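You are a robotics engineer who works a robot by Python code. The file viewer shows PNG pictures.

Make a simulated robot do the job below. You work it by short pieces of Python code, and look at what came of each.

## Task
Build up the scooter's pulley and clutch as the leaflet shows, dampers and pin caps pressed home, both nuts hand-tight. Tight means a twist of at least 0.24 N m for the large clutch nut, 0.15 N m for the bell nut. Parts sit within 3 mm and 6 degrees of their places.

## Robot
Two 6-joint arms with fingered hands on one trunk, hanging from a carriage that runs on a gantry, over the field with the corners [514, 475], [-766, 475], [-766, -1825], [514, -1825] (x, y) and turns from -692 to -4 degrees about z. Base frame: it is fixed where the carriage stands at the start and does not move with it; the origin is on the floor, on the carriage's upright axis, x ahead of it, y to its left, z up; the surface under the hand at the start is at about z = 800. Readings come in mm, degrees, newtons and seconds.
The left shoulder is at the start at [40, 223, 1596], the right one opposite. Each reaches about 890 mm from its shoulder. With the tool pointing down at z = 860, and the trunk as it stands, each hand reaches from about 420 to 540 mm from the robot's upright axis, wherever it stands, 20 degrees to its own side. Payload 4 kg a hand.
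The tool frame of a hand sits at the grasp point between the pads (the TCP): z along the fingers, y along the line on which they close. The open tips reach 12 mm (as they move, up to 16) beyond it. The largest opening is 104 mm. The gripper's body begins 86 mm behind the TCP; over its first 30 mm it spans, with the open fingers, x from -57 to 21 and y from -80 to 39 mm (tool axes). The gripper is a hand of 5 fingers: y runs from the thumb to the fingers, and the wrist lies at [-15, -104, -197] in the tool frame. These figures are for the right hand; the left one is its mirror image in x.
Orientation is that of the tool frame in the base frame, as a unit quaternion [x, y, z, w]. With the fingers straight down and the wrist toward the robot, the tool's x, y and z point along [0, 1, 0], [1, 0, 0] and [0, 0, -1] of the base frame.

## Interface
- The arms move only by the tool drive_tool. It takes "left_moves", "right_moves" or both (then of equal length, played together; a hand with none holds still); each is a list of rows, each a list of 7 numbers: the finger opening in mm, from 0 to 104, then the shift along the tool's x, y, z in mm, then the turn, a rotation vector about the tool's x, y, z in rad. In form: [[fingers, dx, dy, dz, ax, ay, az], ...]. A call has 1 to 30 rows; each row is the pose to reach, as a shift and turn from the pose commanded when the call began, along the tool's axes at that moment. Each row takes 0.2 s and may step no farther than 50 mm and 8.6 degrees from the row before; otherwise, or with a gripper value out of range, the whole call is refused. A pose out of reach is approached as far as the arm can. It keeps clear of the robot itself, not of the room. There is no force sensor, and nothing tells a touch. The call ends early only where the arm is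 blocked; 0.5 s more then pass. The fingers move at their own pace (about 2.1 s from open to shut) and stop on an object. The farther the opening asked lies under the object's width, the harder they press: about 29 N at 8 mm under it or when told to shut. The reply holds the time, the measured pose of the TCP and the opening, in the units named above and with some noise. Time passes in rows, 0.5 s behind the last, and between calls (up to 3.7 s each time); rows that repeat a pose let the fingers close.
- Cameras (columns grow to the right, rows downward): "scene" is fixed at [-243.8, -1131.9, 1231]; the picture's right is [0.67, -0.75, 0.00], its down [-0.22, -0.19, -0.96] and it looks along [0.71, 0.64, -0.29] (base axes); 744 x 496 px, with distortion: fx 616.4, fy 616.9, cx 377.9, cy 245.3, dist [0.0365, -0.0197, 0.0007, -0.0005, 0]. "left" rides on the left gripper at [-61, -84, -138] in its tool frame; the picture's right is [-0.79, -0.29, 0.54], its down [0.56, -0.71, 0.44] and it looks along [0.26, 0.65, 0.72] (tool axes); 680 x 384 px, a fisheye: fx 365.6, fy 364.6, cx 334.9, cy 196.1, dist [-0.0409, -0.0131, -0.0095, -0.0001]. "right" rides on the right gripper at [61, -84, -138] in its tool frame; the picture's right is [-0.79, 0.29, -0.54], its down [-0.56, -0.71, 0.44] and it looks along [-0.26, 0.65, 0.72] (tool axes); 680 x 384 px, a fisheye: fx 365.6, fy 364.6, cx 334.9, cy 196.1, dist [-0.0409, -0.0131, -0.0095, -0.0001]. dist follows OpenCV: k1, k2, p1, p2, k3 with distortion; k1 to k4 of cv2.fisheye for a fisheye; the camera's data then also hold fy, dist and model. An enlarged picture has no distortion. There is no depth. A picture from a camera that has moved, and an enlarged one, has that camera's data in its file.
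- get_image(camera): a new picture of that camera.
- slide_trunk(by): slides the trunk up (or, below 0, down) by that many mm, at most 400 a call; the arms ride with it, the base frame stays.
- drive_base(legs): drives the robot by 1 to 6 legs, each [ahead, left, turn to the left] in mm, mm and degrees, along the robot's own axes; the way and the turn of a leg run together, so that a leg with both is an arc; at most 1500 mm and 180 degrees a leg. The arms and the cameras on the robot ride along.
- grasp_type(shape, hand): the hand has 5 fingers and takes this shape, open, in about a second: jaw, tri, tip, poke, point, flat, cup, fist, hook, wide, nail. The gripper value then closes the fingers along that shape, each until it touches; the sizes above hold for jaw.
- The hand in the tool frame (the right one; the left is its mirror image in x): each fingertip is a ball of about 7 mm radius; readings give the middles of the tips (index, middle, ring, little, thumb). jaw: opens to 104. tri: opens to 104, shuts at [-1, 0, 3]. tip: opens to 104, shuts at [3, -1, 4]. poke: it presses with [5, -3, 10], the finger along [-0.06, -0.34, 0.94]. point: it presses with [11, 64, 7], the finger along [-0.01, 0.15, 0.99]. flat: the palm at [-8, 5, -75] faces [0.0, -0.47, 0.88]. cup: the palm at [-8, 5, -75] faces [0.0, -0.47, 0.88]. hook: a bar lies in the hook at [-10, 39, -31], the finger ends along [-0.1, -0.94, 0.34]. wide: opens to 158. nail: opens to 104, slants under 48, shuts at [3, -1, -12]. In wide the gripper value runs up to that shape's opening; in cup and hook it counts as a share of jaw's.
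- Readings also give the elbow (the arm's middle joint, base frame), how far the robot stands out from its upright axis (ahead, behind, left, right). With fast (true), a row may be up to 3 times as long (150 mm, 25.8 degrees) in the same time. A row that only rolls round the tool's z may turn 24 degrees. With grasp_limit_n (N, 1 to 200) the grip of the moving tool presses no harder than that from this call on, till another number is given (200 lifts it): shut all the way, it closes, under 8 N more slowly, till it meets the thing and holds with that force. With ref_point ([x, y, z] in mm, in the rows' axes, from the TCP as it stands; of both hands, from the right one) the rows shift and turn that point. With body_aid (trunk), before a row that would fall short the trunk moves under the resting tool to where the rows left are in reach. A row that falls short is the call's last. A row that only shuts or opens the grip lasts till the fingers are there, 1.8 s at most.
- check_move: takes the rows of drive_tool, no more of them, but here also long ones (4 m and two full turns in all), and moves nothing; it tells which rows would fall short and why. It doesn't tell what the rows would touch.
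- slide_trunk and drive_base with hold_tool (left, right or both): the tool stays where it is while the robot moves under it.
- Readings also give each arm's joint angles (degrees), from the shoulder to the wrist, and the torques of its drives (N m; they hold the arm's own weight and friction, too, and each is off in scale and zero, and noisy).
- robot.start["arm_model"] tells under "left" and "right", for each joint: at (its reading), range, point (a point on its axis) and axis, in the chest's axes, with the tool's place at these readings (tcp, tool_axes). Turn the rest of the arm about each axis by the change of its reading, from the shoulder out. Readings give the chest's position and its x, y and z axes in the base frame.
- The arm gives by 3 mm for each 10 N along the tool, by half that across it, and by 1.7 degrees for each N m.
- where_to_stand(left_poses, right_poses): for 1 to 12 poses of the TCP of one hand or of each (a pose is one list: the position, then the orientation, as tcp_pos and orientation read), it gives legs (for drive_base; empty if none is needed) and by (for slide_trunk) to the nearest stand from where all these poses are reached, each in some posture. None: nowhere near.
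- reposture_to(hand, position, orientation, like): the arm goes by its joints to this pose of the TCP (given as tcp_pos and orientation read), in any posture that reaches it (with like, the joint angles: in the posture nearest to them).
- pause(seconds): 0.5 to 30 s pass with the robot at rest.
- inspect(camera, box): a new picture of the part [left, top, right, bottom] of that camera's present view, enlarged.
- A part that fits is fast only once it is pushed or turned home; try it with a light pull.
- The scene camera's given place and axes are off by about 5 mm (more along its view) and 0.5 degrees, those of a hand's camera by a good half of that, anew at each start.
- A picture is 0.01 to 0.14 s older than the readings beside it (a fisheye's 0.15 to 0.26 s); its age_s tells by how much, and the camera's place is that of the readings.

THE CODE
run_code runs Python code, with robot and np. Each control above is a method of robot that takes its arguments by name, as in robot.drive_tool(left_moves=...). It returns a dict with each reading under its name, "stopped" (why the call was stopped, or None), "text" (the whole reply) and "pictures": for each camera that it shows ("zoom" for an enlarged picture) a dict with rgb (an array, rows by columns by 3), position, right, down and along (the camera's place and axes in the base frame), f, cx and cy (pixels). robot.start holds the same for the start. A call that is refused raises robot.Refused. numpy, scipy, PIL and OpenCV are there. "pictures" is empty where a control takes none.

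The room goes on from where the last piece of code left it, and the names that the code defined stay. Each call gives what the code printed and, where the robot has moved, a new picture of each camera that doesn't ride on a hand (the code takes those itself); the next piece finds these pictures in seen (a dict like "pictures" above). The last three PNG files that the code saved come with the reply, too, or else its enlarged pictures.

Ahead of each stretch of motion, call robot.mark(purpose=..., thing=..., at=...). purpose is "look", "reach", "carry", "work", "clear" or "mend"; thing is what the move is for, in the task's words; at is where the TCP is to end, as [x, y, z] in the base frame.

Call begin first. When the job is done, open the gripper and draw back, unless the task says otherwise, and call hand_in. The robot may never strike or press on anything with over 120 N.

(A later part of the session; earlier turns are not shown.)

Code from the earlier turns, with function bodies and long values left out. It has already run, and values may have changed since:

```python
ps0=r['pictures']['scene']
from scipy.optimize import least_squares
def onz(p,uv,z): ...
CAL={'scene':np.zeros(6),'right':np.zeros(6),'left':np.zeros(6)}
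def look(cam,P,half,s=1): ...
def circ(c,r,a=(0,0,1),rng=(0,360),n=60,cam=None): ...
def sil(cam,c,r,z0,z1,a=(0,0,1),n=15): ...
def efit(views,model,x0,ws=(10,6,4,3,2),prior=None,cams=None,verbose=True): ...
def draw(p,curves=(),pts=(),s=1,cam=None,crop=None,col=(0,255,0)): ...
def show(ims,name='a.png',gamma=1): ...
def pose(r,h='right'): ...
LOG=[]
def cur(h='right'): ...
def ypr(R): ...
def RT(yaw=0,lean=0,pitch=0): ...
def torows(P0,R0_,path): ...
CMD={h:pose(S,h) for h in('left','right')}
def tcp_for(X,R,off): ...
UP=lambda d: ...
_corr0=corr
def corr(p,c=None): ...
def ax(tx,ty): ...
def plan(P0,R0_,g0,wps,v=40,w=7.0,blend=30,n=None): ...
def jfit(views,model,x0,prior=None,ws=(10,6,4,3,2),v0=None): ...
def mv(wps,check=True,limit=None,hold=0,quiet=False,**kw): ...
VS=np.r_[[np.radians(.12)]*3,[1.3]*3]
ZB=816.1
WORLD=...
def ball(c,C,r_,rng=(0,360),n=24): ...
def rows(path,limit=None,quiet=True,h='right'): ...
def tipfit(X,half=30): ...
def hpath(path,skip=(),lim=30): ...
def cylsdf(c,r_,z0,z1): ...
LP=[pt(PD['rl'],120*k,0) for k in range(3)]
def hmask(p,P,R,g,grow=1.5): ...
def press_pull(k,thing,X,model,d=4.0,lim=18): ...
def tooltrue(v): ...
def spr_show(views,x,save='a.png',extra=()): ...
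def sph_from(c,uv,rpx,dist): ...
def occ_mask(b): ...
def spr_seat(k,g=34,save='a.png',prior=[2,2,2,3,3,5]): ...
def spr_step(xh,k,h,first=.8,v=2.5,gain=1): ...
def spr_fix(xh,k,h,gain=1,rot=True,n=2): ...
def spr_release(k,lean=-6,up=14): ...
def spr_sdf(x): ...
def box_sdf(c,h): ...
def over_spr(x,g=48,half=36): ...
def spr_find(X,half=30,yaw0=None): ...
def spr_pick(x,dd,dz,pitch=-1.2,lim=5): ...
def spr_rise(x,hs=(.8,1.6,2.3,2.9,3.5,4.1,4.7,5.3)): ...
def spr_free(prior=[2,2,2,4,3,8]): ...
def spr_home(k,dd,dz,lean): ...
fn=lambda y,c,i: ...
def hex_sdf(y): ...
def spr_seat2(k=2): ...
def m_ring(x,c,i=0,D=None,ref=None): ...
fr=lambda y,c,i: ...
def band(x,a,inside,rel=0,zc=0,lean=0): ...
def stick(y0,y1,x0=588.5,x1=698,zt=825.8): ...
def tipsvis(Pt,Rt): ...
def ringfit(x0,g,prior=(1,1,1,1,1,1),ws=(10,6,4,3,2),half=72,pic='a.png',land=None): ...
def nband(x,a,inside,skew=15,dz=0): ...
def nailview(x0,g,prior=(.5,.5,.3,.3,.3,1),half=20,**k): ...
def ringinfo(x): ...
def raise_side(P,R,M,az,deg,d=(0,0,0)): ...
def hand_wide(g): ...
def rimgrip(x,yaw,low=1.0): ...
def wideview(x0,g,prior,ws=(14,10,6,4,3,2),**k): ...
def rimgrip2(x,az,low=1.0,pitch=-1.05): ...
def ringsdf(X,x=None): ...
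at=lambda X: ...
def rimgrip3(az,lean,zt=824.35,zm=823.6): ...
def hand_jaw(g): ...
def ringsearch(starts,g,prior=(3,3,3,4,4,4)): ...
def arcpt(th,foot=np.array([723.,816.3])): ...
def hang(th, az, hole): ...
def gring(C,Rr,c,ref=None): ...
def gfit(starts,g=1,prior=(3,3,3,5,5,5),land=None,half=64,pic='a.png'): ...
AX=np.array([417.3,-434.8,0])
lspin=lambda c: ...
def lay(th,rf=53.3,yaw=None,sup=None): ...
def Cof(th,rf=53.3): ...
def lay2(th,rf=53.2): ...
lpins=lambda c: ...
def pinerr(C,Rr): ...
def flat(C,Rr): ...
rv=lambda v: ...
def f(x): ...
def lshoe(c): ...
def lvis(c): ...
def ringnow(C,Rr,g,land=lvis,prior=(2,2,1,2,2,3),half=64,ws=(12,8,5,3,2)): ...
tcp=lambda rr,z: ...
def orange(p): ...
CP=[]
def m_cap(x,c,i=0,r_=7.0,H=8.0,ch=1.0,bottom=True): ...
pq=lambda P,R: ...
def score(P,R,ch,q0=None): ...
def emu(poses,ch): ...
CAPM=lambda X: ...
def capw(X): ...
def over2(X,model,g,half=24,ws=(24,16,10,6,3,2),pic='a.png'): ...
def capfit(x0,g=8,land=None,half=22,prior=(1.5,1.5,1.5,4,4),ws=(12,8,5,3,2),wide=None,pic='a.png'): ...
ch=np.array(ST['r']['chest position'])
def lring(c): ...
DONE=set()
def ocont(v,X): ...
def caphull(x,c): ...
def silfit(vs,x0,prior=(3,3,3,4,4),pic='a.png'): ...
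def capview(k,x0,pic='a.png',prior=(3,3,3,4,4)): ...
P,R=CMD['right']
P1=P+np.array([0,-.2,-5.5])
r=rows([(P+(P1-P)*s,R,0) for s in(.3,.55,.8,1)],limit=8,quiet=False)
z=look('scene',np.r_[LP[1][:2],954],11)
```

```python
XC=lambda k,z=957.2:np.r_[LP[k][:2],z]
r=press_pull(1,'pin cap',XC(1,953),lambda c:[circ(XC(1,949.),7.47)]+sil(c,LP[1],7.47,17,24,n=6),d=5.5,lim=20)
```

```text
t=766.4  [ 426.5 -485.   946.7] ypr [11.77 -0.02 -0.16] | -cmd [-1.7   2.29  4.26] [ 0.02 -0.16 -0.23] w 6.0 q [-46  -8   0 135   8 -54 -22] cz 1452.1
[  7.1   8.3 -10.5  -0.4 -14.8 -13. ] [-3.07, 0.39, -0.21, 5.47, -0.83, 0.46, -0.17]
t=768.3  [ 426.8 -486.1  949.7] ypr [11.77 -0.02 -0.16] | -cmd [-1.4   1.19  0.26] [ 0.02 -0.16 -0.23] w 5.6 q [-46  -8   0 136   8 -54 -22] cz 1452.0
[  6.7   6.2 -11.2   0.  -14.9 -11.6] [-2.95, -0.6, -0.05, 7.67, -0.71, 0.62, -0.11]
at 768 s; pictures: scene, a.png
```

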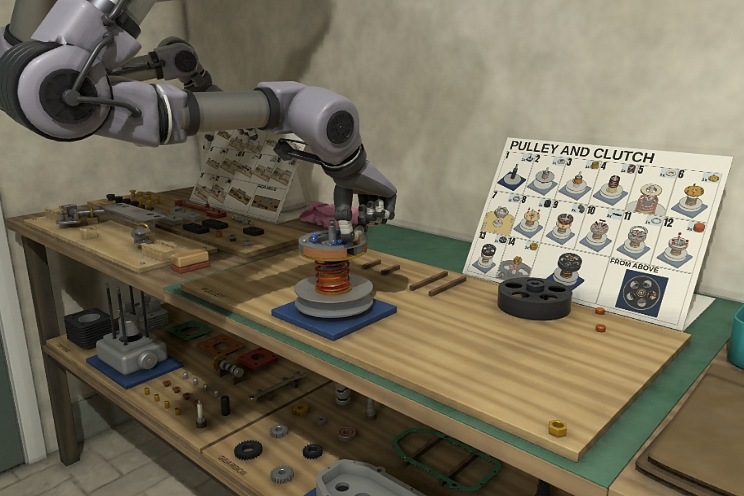

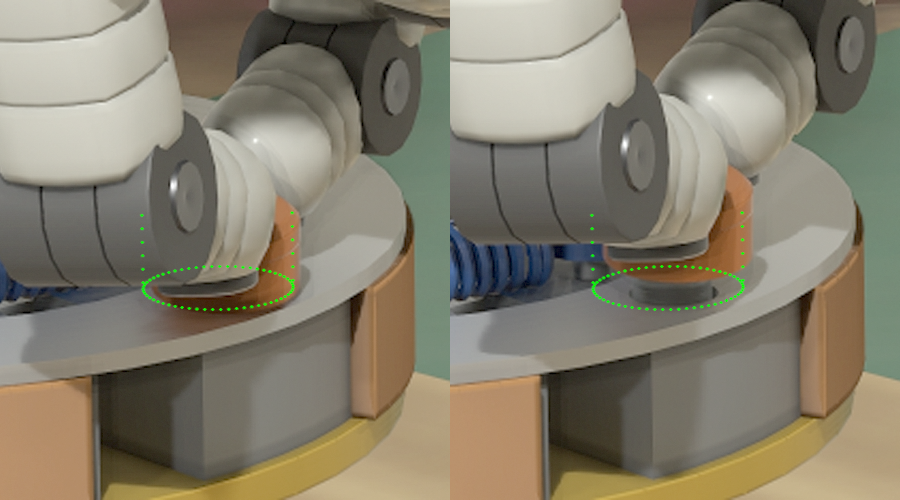

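```python
P,R=CMD['right']
robot.mark(purpose='work',thing='pin cap',at=[float(v) for v in P+UP(4.5)])
r=rows([(P,R,0),(P+UP(2.5),R,0),(P+UP(5),R,0)],limit=8,quiet=False); print(np.array(r['right_fingertips'])[[0,4]].ravel(),r['right_joint torques'])
x,Pt,Rt=capview(1,np.r_[421,-481.7,964.3,0,0],prior=(3,3,3,2,2))
z=look('scene',np.r_[LP[1][:2],954],11); show(draw(z,sil(corr(z),LP[1],7.47,17,30,n=8)+[circ(np.r_[LP[1][:2],953.7],7.47)]),'b.png',.7)
```

```text
t=769.2  [ 425.8 -485.1  955.2] ypr [11.77 -0.02 -0.16] | -cmd [-2.4   2.19  0.76] [ 0.02 -0.16 -0.23] w 5.5 q [-46  -8   0 137   7 -55 -22] cz 1452.0
[  7.    8.4 -11.5   0.  -14.9 -11.6] [-2.59, -0.18, 0.04, 7.91, -0.75, 0.56, -0.08]
fit [ 0.   -0.    0.    0.01 -0.64  0.5   1.16] ['65% in, med 0.47']
cap [ 421.47 -482.35  963.33   -0.1    -0.37] [np.float64(0.15), np.float64(0.53)]
true-cmd [-2.83  1.25 -1.43] bottom [ 421.48 -482.3   955.13] off pin [ 0.77 -0.58] top in tool [  4.42  -3.05 -10.33]
at 769 s; pictures: scene, a.png, b.png
```

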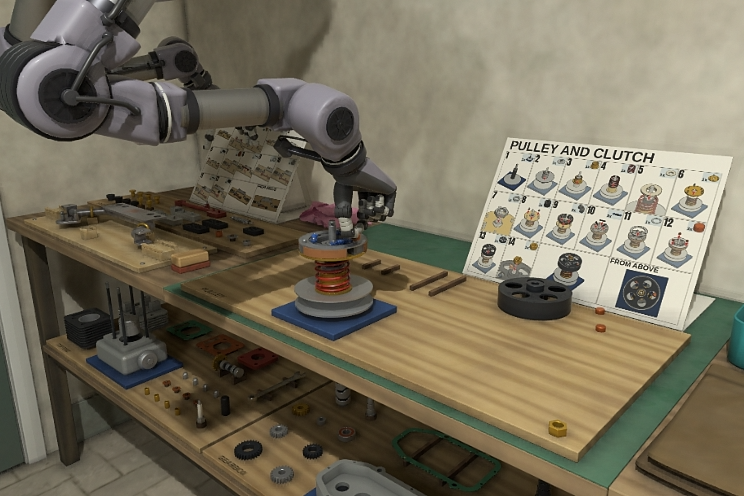

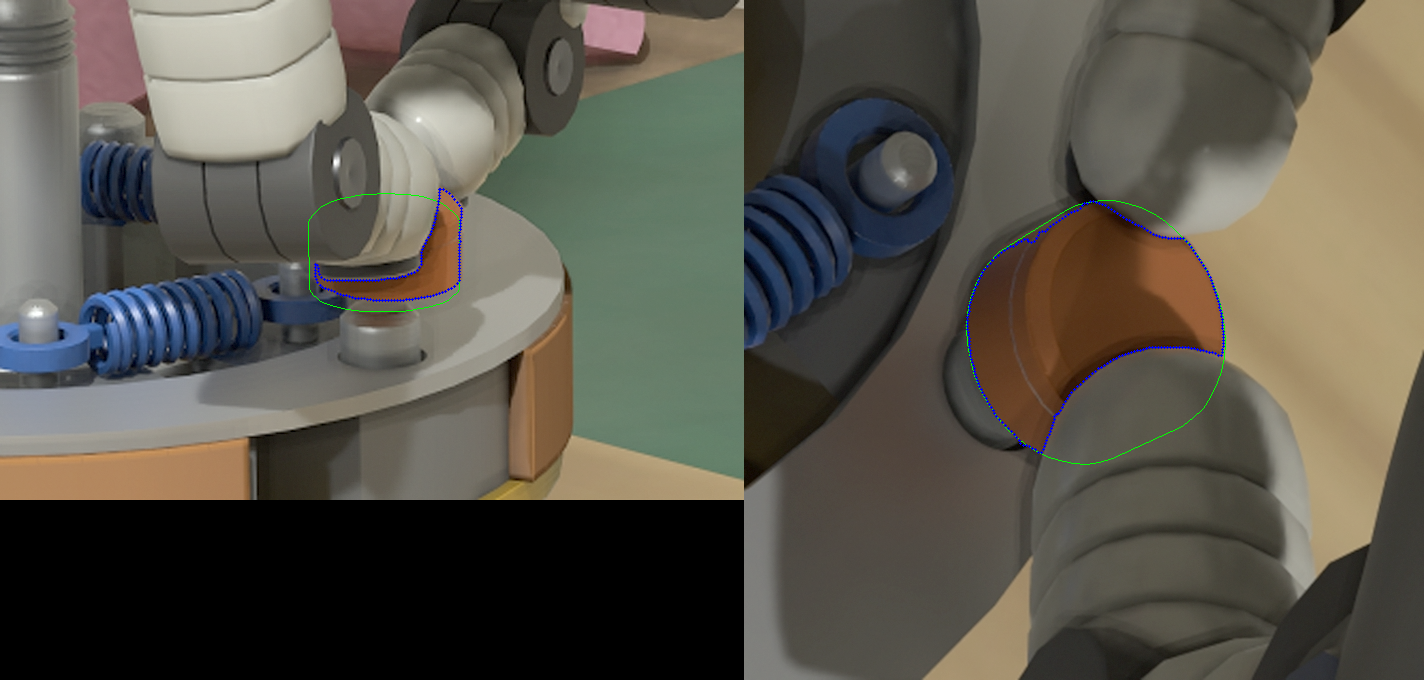

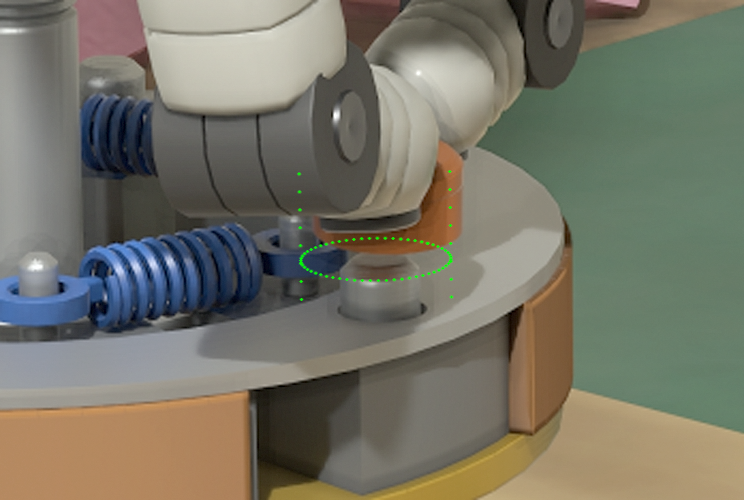

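```python
def press_pull2(k,d=7.5,lim=26,up=3.0):
    Pc,Rc=CMD['right']; robot.mark(purpose='work',thing='pin cap',at=[float(v) for v in Pc+UP(-d)]); X=XC(k,953)
    r=rows([(Pc,Rc,0)]+[(Pc+UP(-d*s),Rc,0) for s in(.2,.45,.7,.9,1,1)],limit=lim,quiet=False); print(np.array(r['right_fingertips'])[[0,4]].ravel(),r['right_joint torques'])
    s1=look('scene',X,14)
    r=rows([(Pc+UP(e),Rc,0) for e in(-d*.65,-d*.35,-1,.5,up-1,up,up)],limit=3,quiet=False); print(np.array(r['right_fingertips'])[[0,4]].ravel(),r['right_joint torques'])
    s2=look('scene',X,14); show([draw(s,[circ(XC(k,949.),7.47)])[:,100:650] for s in(s1,s2)],'a.png',.6); return r
P,R=CMD['right']; P1=P+np.array([-.35,.4,-6.8])
robot.mark(purpose='work',thing='pin cap',at=[float(v) for v in P1])
r=rows([(P+np.array([-.35,.4,0])+UP(-6.8*s),R,0) for s in(.25,.5,.78,1)],limit=8,quiet=False)
z=look('scene',XC(1,953),14); show(draw(z,[circ(XC(1,949.),7.47)]),'b.png',.7)
```

```text
t=770.5  [ 425.8 -485.1  948.4] ypr [11.77  0.    0.  ] | -cmd [-2.05  1.79  0.76] [ 0.    0.   -0.23] w 5.5 q [-46  -8   0 136   8 -54 -22] cz 1452.0
at 770 s; pictures: scene, b.png
```

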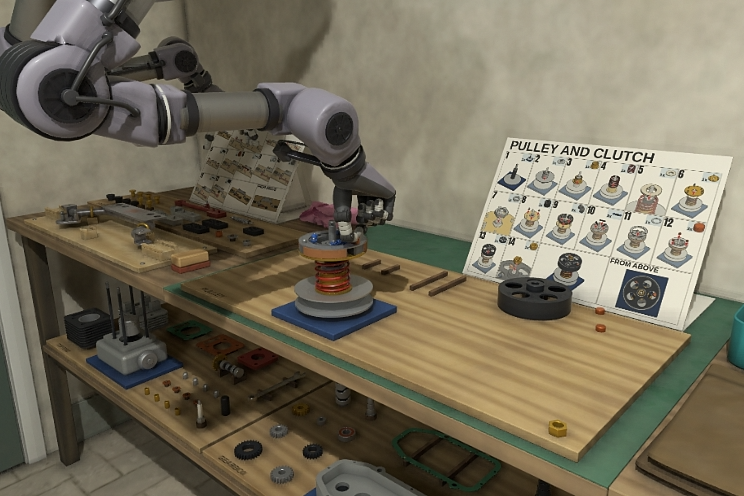

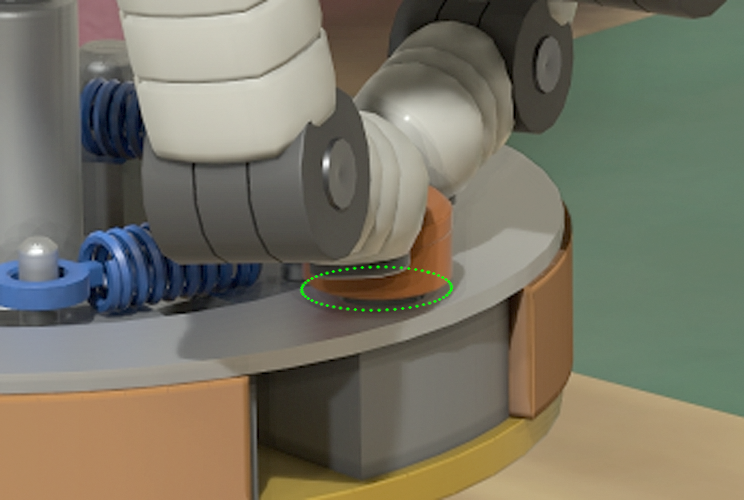

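```python
r=press_pull2(1,d=8,lim=26,up=2.5)
```

```text
t=772.0  [ 425.5 -483.7  945.4] ypr [11.61 -0.18 -0.14] | -cmd [-2.35  3.19  5.76] [-0.14 -0.18 -0.39] w 6.4 q [-46  -8   0 135   8 -54 -22] cz 1452.1
[  7.    8.4 -11.5   0.  -14.9 -11.6] [-3.66, 0.05, -0.3, 3.16, -0.84, 0.07, -0.32]
t=773.9  [ 425.2 -485.1  951.3] ypr [11.86 -0.02 -0.16] | -cmd [-2.65  1.79  1.16] [ 0.02 -0.16 -0.14] w 5.3 q [-46  -8   0 136   7 -54 -22] cz 1452.0
[  7.    8.4 -11.5   0.  -14.9 -11.6] [-2.71, 0.39, -0.37, 7.23, -0.7, 0.64, -0.08]
at 774 s; pictures: scene, a.png
```

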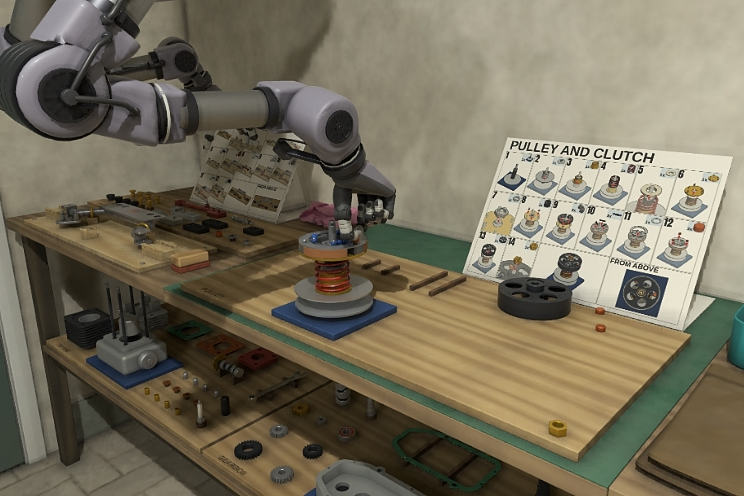

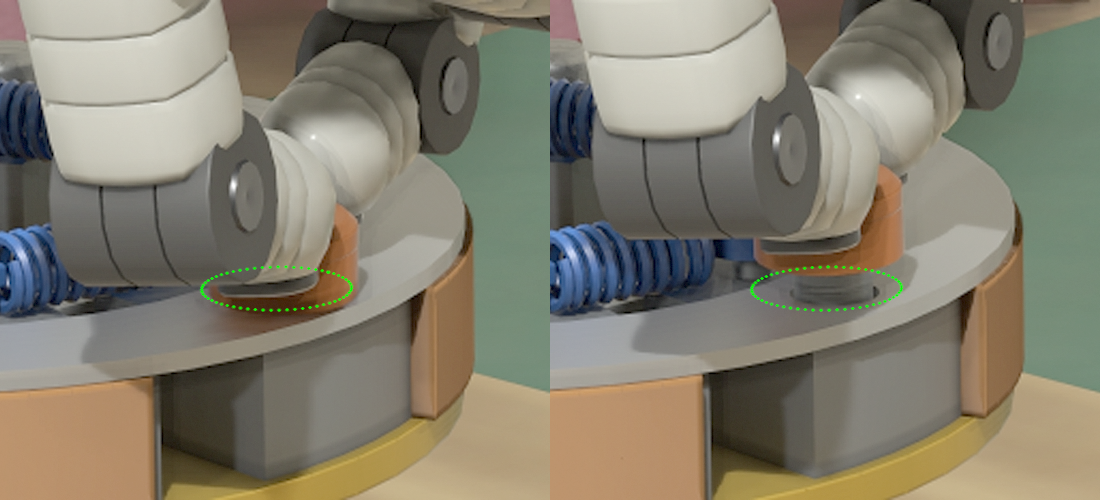

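```python
for i in list(range(172,177))+list(range(180,191))+list(range(197,210)):
    l=LOG[i];T=np.array(l['right_fingertips']); P_,R_=pose(l,'right'); print(i,round(l['clock'],1),l['right_shape'],P_.round(1),ypr(R_).round(),l['right_grip_width'],l['right_joint torques'][:4],np.round(l['right_joint angles'])[:4])
```

```text
172 405.1 tip [ 375.5 -454.7  955.4] [-44.  -0.   0.] 7.0 [6.87, 1.58, -0.13, 8.45] [-10.  -2.   0. 105.]
173 407.4 tip [ 376.9 -452.3  943.3] [-44.  -0.   0.] 6.9 [6.5, 0.88, -0.05, 7.51] [-10.  -3.   0. 102.]
174 409.0 tip [ 379.3 -451.6  940. ] [-44.   0.  -0.] 6.5 [6.25, 0.15, 0.06, 6.26] [-10.  -3.   0. 102.]
175 410.4 tip [ 377.4 -451.5  943.1] [-44.   0.   0.] 6.2 [8.19, 0.82, -0.21, 8.95] [-10.  -3.   0. 103.]
176 411.1 tip [ 376.6 -451.9  944.6] [-44.   0.   0.] 8.7 [7.23, 0.84, -0.22, 7.33] [-10.  -3.   0. 103.]
180 420.8 tip [ 449.4 -460.6  955.8] [-1. -4. -4.] 3.4 [9.47, 4.29, -0.73, 8.21] [ -4.   8.   0. 101.]
181 423.1 tip [ 451.5 -461.   944.6] [-2. -2. -1.] 3.3 [9.1, 3.58, 0.23, 7.82] [-2. 10.  0. 98.]
182 424.6 tip [ 450.6 -462.1  942.5] [-1. -2. -1.] 2.4 [7.17, 4.75, -0.18, 5.63] [-2. 10.  0. 98.]
183 426.4 tip [ 452.  -461.2  945.7] [-2. -2. -1.] 4.4 [9.74, 4.36, 0.08, 7.8] [-2. 10.  0. 99.]
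184 428.3 tip [ 452.1 -462.8  942.9] [-2. -2. -1.] 4.5 [9.68, 3.72, -0.03, 7.61] [-2. 10.  0. 98.]
185 431.2 tip [ 451.  -461.1  947.1] [-1. -1.  1.] 7.4 [10.26, 4.0, 0.08, 7.75] [-0. 10.  0. 98.]
186 432.9 tip [ 454.4 -463.6  946.9] [-1. -1.  1.] 7.0 [5.72, 3.66, 0.28, 3.37] [-0. 10.  0. 98.]
187 434.4 tip [ 452.6 -462.   948.9] [-1. -1.  1.] 8.7 [8.73, 3.47, -0.17, 7.24] [-0. 10.  0. 98.]
188 438.8 tip [ 450.5 -462.2  947.3] [-1. -1.  1.] 4.0 [8.48, 5.18, -0.25, 6.63] [-1. 10.  0. 98.]
189 441.1 tip [ 444.6 -608.   904. ] [10. -0.  0.] 21.7 [10.11, 10.53, 0.03, 6.95] [ 2. 32.  0. 78.]
190 443.2 tip [ 441.6 -874.5  904.4] [10. -0.  0.] 21.7 [10.11, 11.32, -0.42, 6.77] [ 2. 32.  0. 78.]
197 453.6 tip [ 434.5 -581.1  930.2] [15. -0. -0.] 4.8 [9.7, 10.59, 0.06, 6.71] [-3. 34.  0. 89.]
198 457.1 tip [ 426.6 -394.2  957.6] [20. -0.  0.] 4.1 [8.69, 3.32, 0.15, 7.84] [ -4.   7.   0. 107.]
199 459.3 tip [ 426.6 -396.4  946.9] [20. -0.  3.] 4.1 [6.15, 2.03, -0.15, 5.0] [ -3.   7.   0. 105.]
200 461.4 tip [ 427.2 -394.5  946.8] [19. -4.  7.] 3.2 [9.9, 1.51, 0.02, 8.04] [ -1.   2.   0. 103.]
201 462.2 tip [ 427.1 -394.5  944.3] [19. -4.  7.] 4.8 [9.58, 1.68, -0.02, 8.0] [ -1.   2.   0. 102.]
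202 464.1 tip [ 425.1 -393.6  944.8] [20. -1.  1.] 16.9 [8.82, 3.21, -0.23, 7.91] [ -4.   6.   0. 105.]
203 465.8 tip [ 424.3 -394.3  943.8] [20. -1.  1.] 4.2 [10.33, 3.03, 0.22, 8.21] [ -4.   6.   0. 105.]
204 467.3 tip [ 426.8 -394.3  942. ] [20. -1.  1.] 4.8 [9.6, 2.91, -0.12, 7.01] [ -4.   6.   0. 104.]
205 468.9 tip [ 425.3 -395.   944.2] [20. -1.  1.] 3.0 [11.34, 1.54, -0.22, 9.53] [ -4.   6.   0. 105.]
206 469.6 tip [ 425.3 -393.6  946.4] [20. -1.  1.] 5.0 [9.83, 1.93, -0.16, 8.54] [ -4.   6.   0. 105.]
207 471.4 tip [ 428.3 -390.7 1004.1] [20. -1.  1.] 18.0 [9.88, 1.97, 0.15, 7.78] [ -2.   6.   0. 114.]
208 472.9 tip [ 549.3 -394.8 1005.3] [20. -1.  1.] 18.0 [9.87, 2.7, -0.13, 8.03] [ -2.   6.   0. 114.]
209 477.9 tip [ 513.3 -608.6  877.5] [-117.   -0.    0.] 37.8 [12.86, 5.2, -0.37, 6.71] [16. 11.  0. 57.]
at 774 s; pictures: none, as the robot has not moved
```

```python
P,R=CMD['right']; Pc=P+UP(-2.5)   # 1 mm gap
robot.mark(purpose='work',thing='pin cap',at=[float(v) for v in Pc+UP(-6)])
r=rows([(P+UP(3),R,0),(P+UP(7.5),R,0),(P+UP(6),R,0),(P+UP(2.5),R,0),(P+UP(0),R,0),(Pc,R,0)],limit=8,quiet=False); print(r['right_joint torques'])
s0=look('scene',XC(1,953),14); show(draw(s0,[circ(XC(1,949.),7.47)]),'a.png',.6)
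```

```text
t=775.6  [ 425.8 -484.7  948.6] ypr [11.86 -0.02 -0.16] | -cmd [-2.05  2.19  0.96] [ 0.02 -0.16 -0.14] w 4.6 q [-46  -8   0 136   8 -54 -22] cz 1452.0
[-3.18, -0.37, -0.15, 7.66, -0.86, 0.43, -0.1]
at 776 s; pictures: scene, a.png
```

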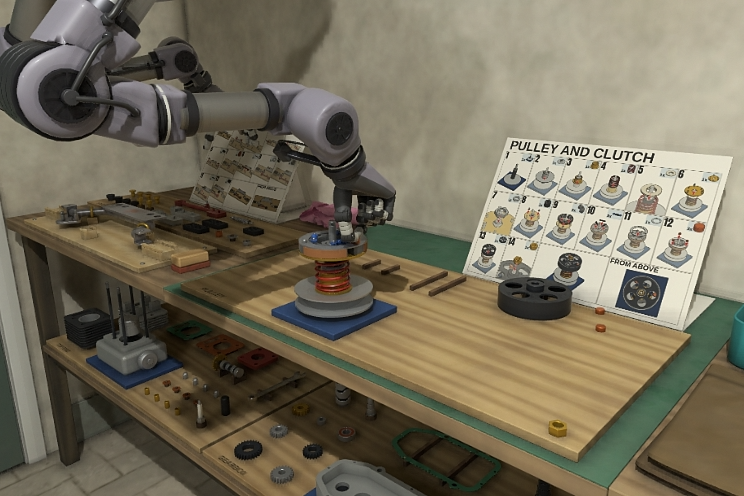

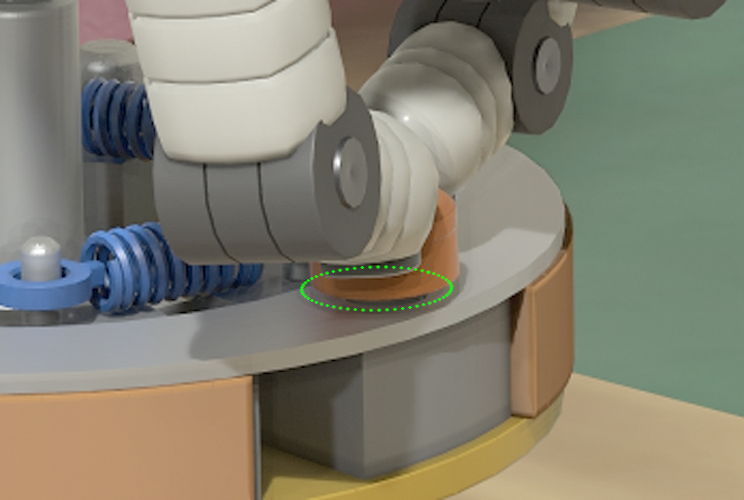

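```python
Pc,R=CMD['right']
r=rows([(Pc+UP(-7*s),R,0) for s in(.2,.45,.7,.9,1,1)],limit=16,quiet=False); print(r['right_joint torques'])
s1=look('scene',XC(1,953),14)
r=rows([(Pc+UP(e),R,0) for e in(-4.5,-2.2,-.6)],limit=4,quiet=False); print(r['right_joint torques'])
s2=look('scene',XC(1,953),14); show([draw(s,[circ(XC(1,949.),7.47)])[:,100:650] for s in(s1,s2)],'a.png',.6)
```

```text
t=776.9  [ 428.  -485.8  944.9] ypr [11.77 -0.11 -0.23] | -cmd [0.15 1.09 4.26] [-0.06 -0.25 -0.23] w 6.9 q [-46  -8   0 135   8 -54 -22] cz 1452.1
[-4.03, 0.17, 0.12, 4.39, -0.62, -0.14, -0.19]
t=778.0  [ 426.6 -486.2  945.8] ypr [11.93 -0.07  0.09] | -cmd [-1.25  0.69 -1.24] [-0.09  0.07 -0.07] w 4.5 q [-46  -8   0 135   8 -54 -22] cz 1451.9
[-2.88, 0.37, 0.2, 8.12, -0.69, 0.86, -0.06]
at 778 s; pictures: scene, a.png
```

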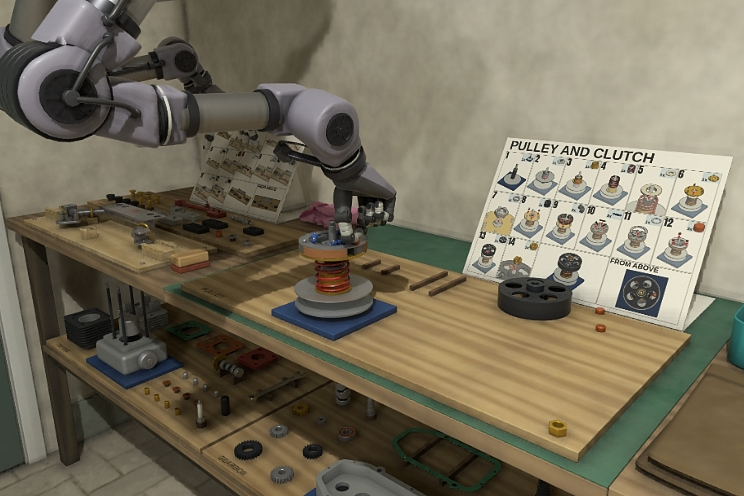

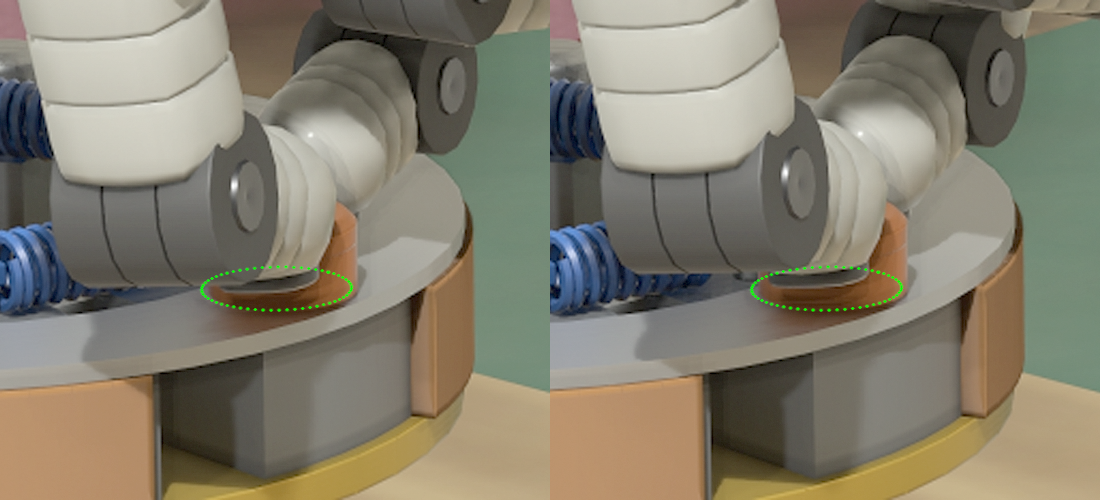

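```python
r=rows([(Pc+UP(.4),R,0)],limit=4,quiet=False); print(r['right_joint torques'],np.array(r['right_fingertips'])[[0,4]].ravel())
s3=look('scene',XC(1,953),14); show([draw(s,[circ(XC(1,949.),7.47)])[:,100:650] for s in(s2,s3)],'a.png',.6)
```

```text
t=778.4  [ 426.6 -486.2  945.9] ypr [11.93 -0.07  0.09] | -cmd [-1.25  0.69 -2.14] [-0.09  0.07 -0.07] w 3.9 q [-46  -8   0 135   8 -54 -22] cz 1451.9
[-2.93, -0.93, -0.22, 9.18, -0.74, 0.68, -0.13] [  7.3   6.9 -10.5  -0.6 -14.9 -12.2]
at 778 s; pictures: scene, a.png
```

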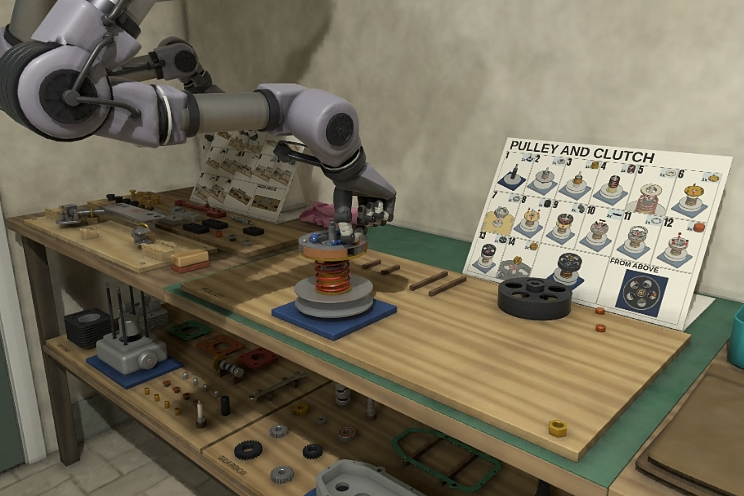

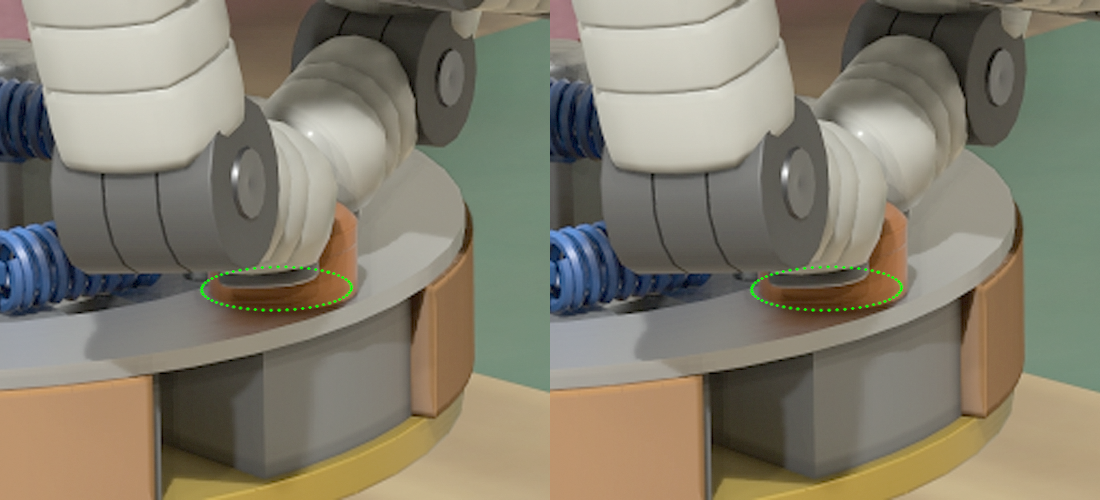

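```python
DONE.add(1)
def capsdf(X): return cylsdf(X,7.5,X[2]-8.2,X[2])
WORLD['cap1']=capsdf(XC(1)); WORLD['leaflet']=lambda X:np.where((X[:,1]<-440)&(X[:,1]>-900),763+(X[:,2]-801)*.2-X[:,0],99.)
z=look('scene',CP[0],18); x=efit([z],lambda x,c,i:m_cap(np.r_[x,CP[0][2]],c,r_=7.47,H=8.2),CP[0][:2],ws=(10,6,3,2))
P,R=CMD['right']; X=CP[0]; R1=RT(-20); OFF=np.array([-2.3,1.6,.5]); NT=np.array([3.9,-1.8,0])
Ph=tcp_for(np.r_[X[:2],817.],R1,NT)-OFF
wps=[(P+np.array([8,-12,22]),R,24,20),(P+np.array([130,-150,15]),RT(0),28,45),(Ph+np.array([-12,-3,65]),R1,28,45),(Ph,R1,28,22)]
path=plan(P,R,24,wps,blend=40); print(len(path),hpath(path[1:]),hpath([(Ph+UP(-7),R1,28)]))
print(robot.check_move(right_moves=torows(P,R,path+[(Ph+UP(-8.5),R1,28)]))['text'][:200])
```

```text
fit [ 714.89 -765.96] ['97% in, med 0.25']
16 {'board': 7.0, 'mat': 19.7, 'bell': 17.9, 'cap1': 26.1, 'leaflet': 3.5} {'board': -0.0, 'mat': 12.7, 'bell': 15.5, 'leaflet': 2.1}
every row is in reach
right fingertips at the last pose, as now bent (base frame): [[725.0, -766.0, 819.0], [710.0, -778.0, 864.0], [702.0, -794.0, 871.0], [694.0, -807.0, 876.0], [702.0, -765.0, 820.
at 778 s; pictures: scene, 2201_zoom.png
```

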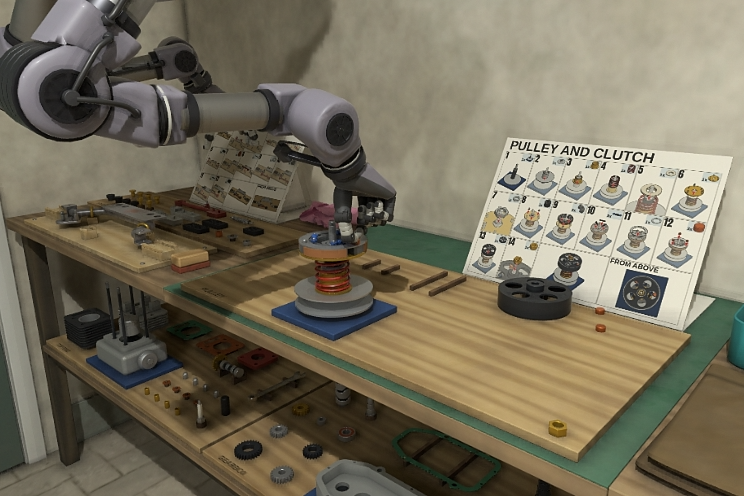

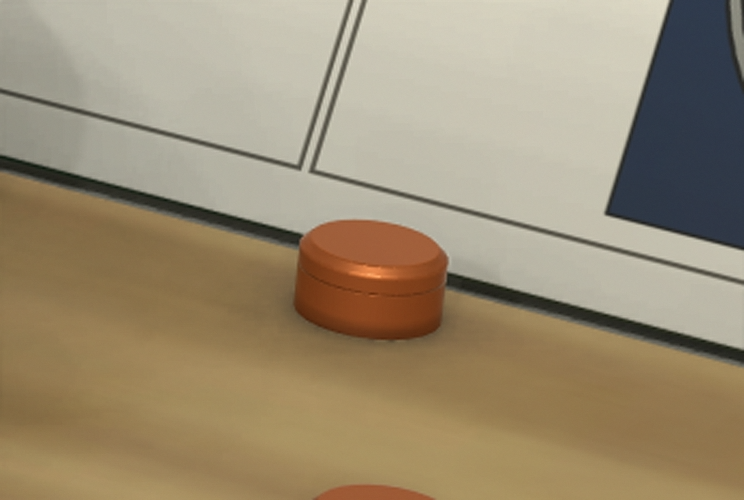

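```python
c=corr(z); print(onz(c,[10,173],ZB),onz(c,[730,360],ZB))
g0=corr(ps0); F=np.array(onz(g0,[684,331],801)).ravel(); F2=np.array(onz(g0,[464,274],801)).ravel(); print(F,F2)
for zz in (1020,1040,1060,1080): print(zz,onz(g0,[733,156],zz),onz(g0,[507,138],zz))
for y in(-20,-35,-45,-55,-65):
    R1=RT(y); Pg=tcp_for(np.r_[X[:2],809.9],R1,NT); print(y,hpath([(Pg,R1,26)]),(Pg+R1@[8.2,13+6.5-2,0]).round(1),score(Pg,R1,ch)[0])
```

```text
[ 727.45 -720.24  816.1 ] [ 728.4  -799.55  816.1 ]
[ 769.37 -883.63  801.  ] [ 763.6  -461.41  801.  ]
1020 [1253.39 -809.04 1020.  ] [1224.73 -276.26 1020.  ]
1040 [1110.08 -839.69 1040.  ] [1084.16 -357.77 1040.  ]
1060 [ 966.76 -870.35 1060.  ] [ 943.58 -439.29 1060.  ]
1080 [ 823.45 -901.   1080.  ] [ 803.   -520.81 1080.  ]
-20 {'board': 0.4, 'mat': 13.1, 'bell': 14.2, 'leaflet': 5.1} [ 734.6 -768.5  809.9] 19.414477562568962
-35 {'board': 0.4, 'mat': 13.1, 'bell': 6.1, 'leaflet': 9.1} [ 733.2 -773.5  809.9] 20.74665751054843
-45 {'board': 0.4, 'mat': 13.1, 'bell': 1.7, 'leaflet': 13.3} [ 731.7 -776.5  809.9] 23.977077418666575
-55 {'board': 0.4, 'mat': 13.1, 'bell': -1.5, 'leaflet': 18.0} [ 729.6 -779.3  809.9] 25.119281846758426
-65 {'board': 0.0, 'mat': 13.1, 'bell': -3.1, 'leaflet': 23.5} [ 727.  -781.6  809.9] 20.94899459015764
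at 778 s; pictures: none, as the robot has not moved
```

```python
WORLD['leaflet']=lambda X:np.where((X[:,1]<-440)&(X[:,1]>-900),(764+(X[:,2]-801)*.38-X[:,0])*.93,99.)
P,R=CMD['right']; R1=RT(-25); Ph=tcp_for(np.r_[X[:2],818.],R1,NT)-OFF
robot.mark(purpose='clear',thing='pin cap',at=[float(v) for v in P+np.array([8,-12,22])])
r=rows([(P+UP(-1.2),R,22),(P+UP(-1.2),R,22)],limit=200,quiet=False)
s4=look('scene',XC(1,953),14); show(draw(s4,[circ(XC(1,949.),7.47)]),'b.png',.6)
wps=[(P+np.array([5,-8,20]),R,24,20),(P+np.array([130,-150,15]),RT(0),26,45),(Ph+np.array([-12,-8,65]),R1,26,45),(Ph,R1,26,22)]
robot.mark(purpose='reach',thing='pin cap',at=[float(X[0]),float(X[1]),810.])
r=mv(wps,blend=40)
Pt,Rt,sc,b0=over2(X,CAPM(X),26)
```

```text
t=779.3  [ 426.2 -485.   946.3] ypr [11.93 -0.07  0.09] | -cmd [-1.65  1.89 -0.54] [-0.09  0.07 -0.07] w 7.4 q [-46  -8   0 135   8 -54 -22] cz 1452.0
t=783.1  [ 715.6 -770.1  817.6] ypr [-24.75   0.03  -0.16] | -cmd [-1.65  1.72  0.1 ] [-0.04 -0.16  0.25] w 25.6 q [ 15  21   0  50  10 -31  19] cz 1452.0
fit [ 0.   -0.    0.   -0.    0.29  1.39 -0.24] ['40% in, med 0.57']
true [ 711.65 -767.51  816.41] true-cmd [-5.6   4.31 -1.09] part in tool [ 2.84  2.33 -7.96]
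at 783 s; pictures: scene, b.png, a.png
```

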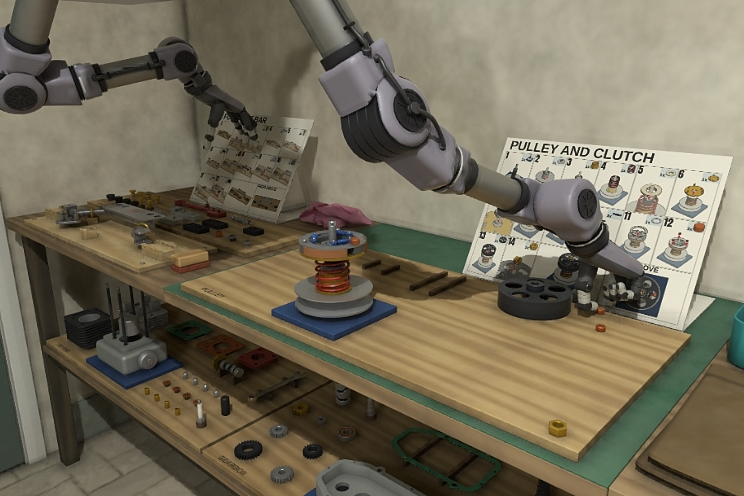

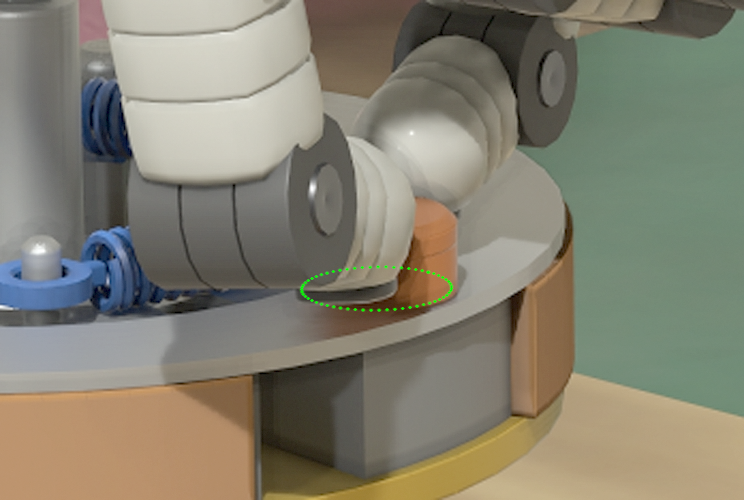

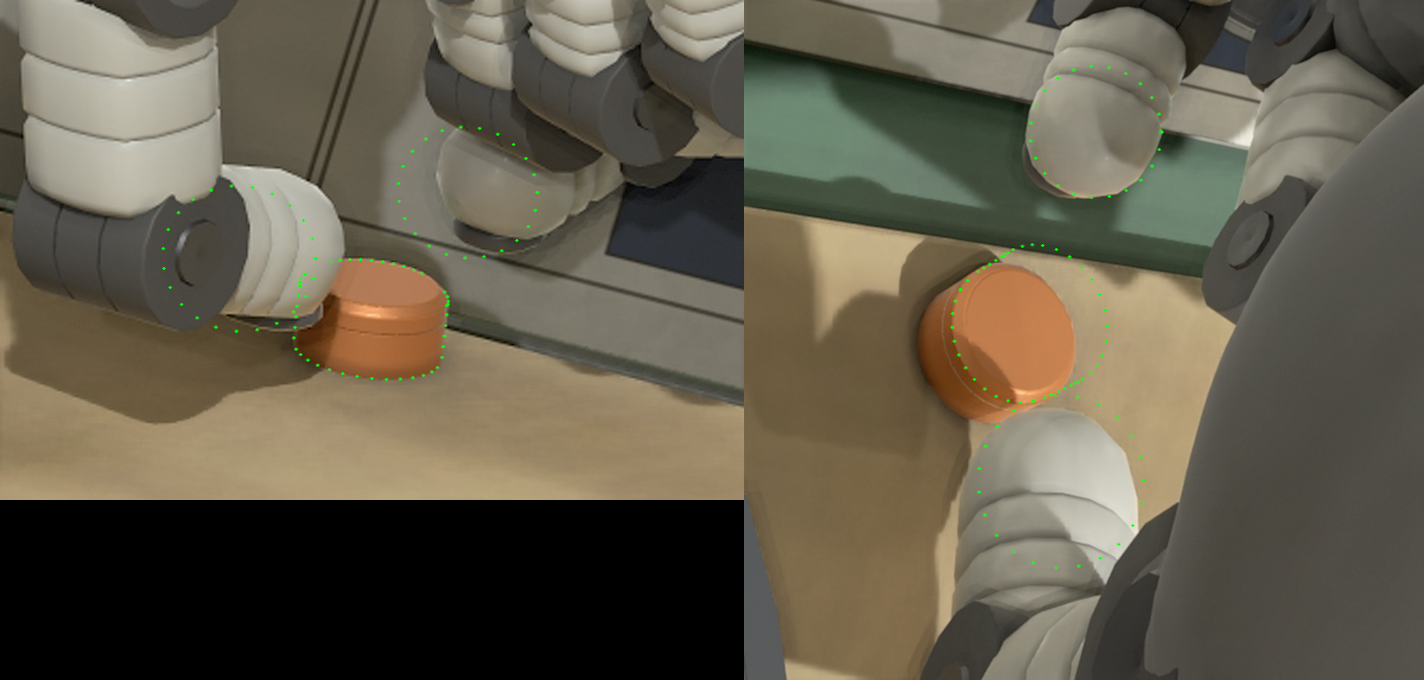

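```python
def over3(X,g,half=24,pic='a.png'):
    sc,b0=tipfit(X+UP(4),half); b0['mask']=hmask(b0,*cur(),g,.5); D,f=ocont(b0,X+UP(-4)); base_={k:b0[k] for k in b0 if k not in('rgb','sm','mask','vp')}
    def res(v):
        E=caphull(np.r_[X,0,0],_corr0(base_,CAL['right']+v)).equations; d=((D@E[:,:2].T+E[:,2]).max(1)+.5)/f
        return np.r_[np.sign(d)*np.sqrt(np.log1p((d/.5)**2))*.5,v/np.array(VS)*.5]
    v0=least_squares(res,np.zeros(6),x_scale=np.array(VS)).x; model=CAPM(X)
    jfit([b0],lambda x,c,i:model(c),[0.],ws=(5,3,2),v0=v0); Pt,Rt=tooltrue(b0); print('true',Pt,'true-cmd',Pt-CMD['right'][0],'part in tool',Rt.T@(X-Pt))
    TT=tipsvis(Pt,Rt); T2=TT-Rt@[.3,-1.9,-.3]
    show([draw(sc,model(corr(sc))+[ball(corr(sc),TT[0],7),ball(corr(sc),TT[4],7.6)]),draw(b0,model(corr(b0))+[ball(corr(b0),T2[0],7),ball(corr(b0),T2[4],7.6)])],pic,.7); return Pt,Rt
Pt,Rt=over3(X,26)
z=look('scene',XC(1,953),14); xx=efit([z],lambda x,c,i:m_cap(x,c,r_=7.47,H=8.2),XC(1),prior=(.3,.3,2),ws=(8,5,3,2)); show(draw(z,m_cap(xx,corr(z),r_=7.47,H=8.2)),'b.png',.7)
```

```text
fit [ 0.   -0.    0.01 -0.    2.67  0.32  0.54] ['95% in, med 0.34']
true [ 713.44 -770.51  818.39] true-cmd [-3.82  1.31  0.89] part in tool [ 4.79 -0.51 -6.  ]
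fit [ 421.13 -482.14  956.87] ['84% in, med 0.31']
at 783 s; pictures: a.png, b.png
```

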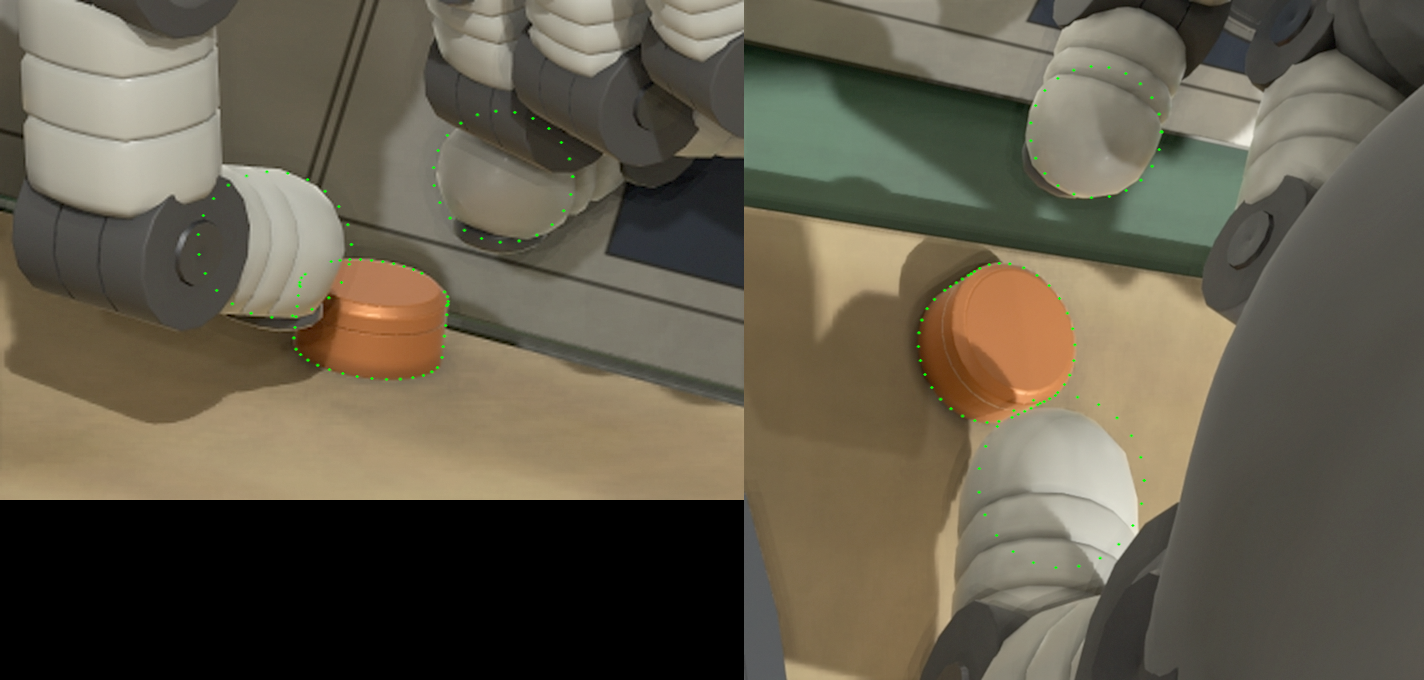

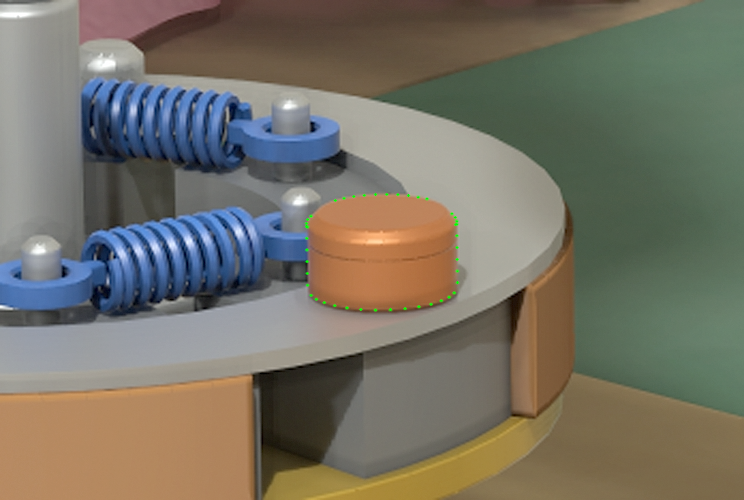

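```python
def nailpick(X,Pt,Rt,zt=810.3,to=None):
    P,R=CMD['right']; d=Rt.T@(X-Pt)-NT; P1=P+R@np.array([d[0],d[1],0])+UP(zt-Pt[2])
    r=rows([(np.r_[P1[:2],P[2]+(P1[2]-P[2])*s],R,g) for s,g in((.45,25),(.92,22),(1,22))]+[(P1,R,0)]*4,limit=8,quiet=False); print(np.array(r['right_fingertips'])[[0,4]].ravel())
    robot.mark(purpose='carry',thing='pin cap',at=[float(to[0]),float(to[1]),946.])
    r=rows([(P1+UP(s),R,0) for s in(3,9,16)],limit=8,quiet=False); print(np.array(r['right_fingertips'])[[0,4]].ravel())
    return Pt-P
OFF=nailpick(X,Pt,Rt,810.5,LP[2])
P,R=CMD['right']; x,Pt,Rt=capfit(np.r_[P+OFF+R@np.array([3.8,-2.2,-12.6]),0,0])
```

```text
t=785.8  [ 717.4 -770.5  810.7] ypr [-24.75   0.03  -0.16] | -cmd [-1.4   1.07  1.09] [-0.04 -0.16  0.25] w 9.0 q [ 16  20   0  46  10 -29  18] cz 1452.0
[  6.1   9.7 -11.9  -0.2 -14.3 -14. ]
t=786.7  [ 717.1 -770.7  826.1] ypr [-24.75   0.03  -0.16] | -cmd [-1.7   0.87  0.49] [-0.04 -0.16  0.25] w 8.6 q [ 14  21   0  52  10 -33  19] cz 1452.0
[  6.1   9.7 -11.9   0.5 -12.9 -12.9]
fit [ 715.4  -767.16  839.1     0.34    1.08    0.      0.     -0.      1.13   -0.02    0.2 ] ['45% in, med 0.36', '13% in, med 0.56']
true-cmd [-3.2   1.84  0.78] top in tool [  2.23  -1.18 -12.72] axis in tool [ 0.02  0.   -1.  ] bottom [ 715.35 -767.31  830.9 ]
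at 787 s; pictures: scene, a.png
```

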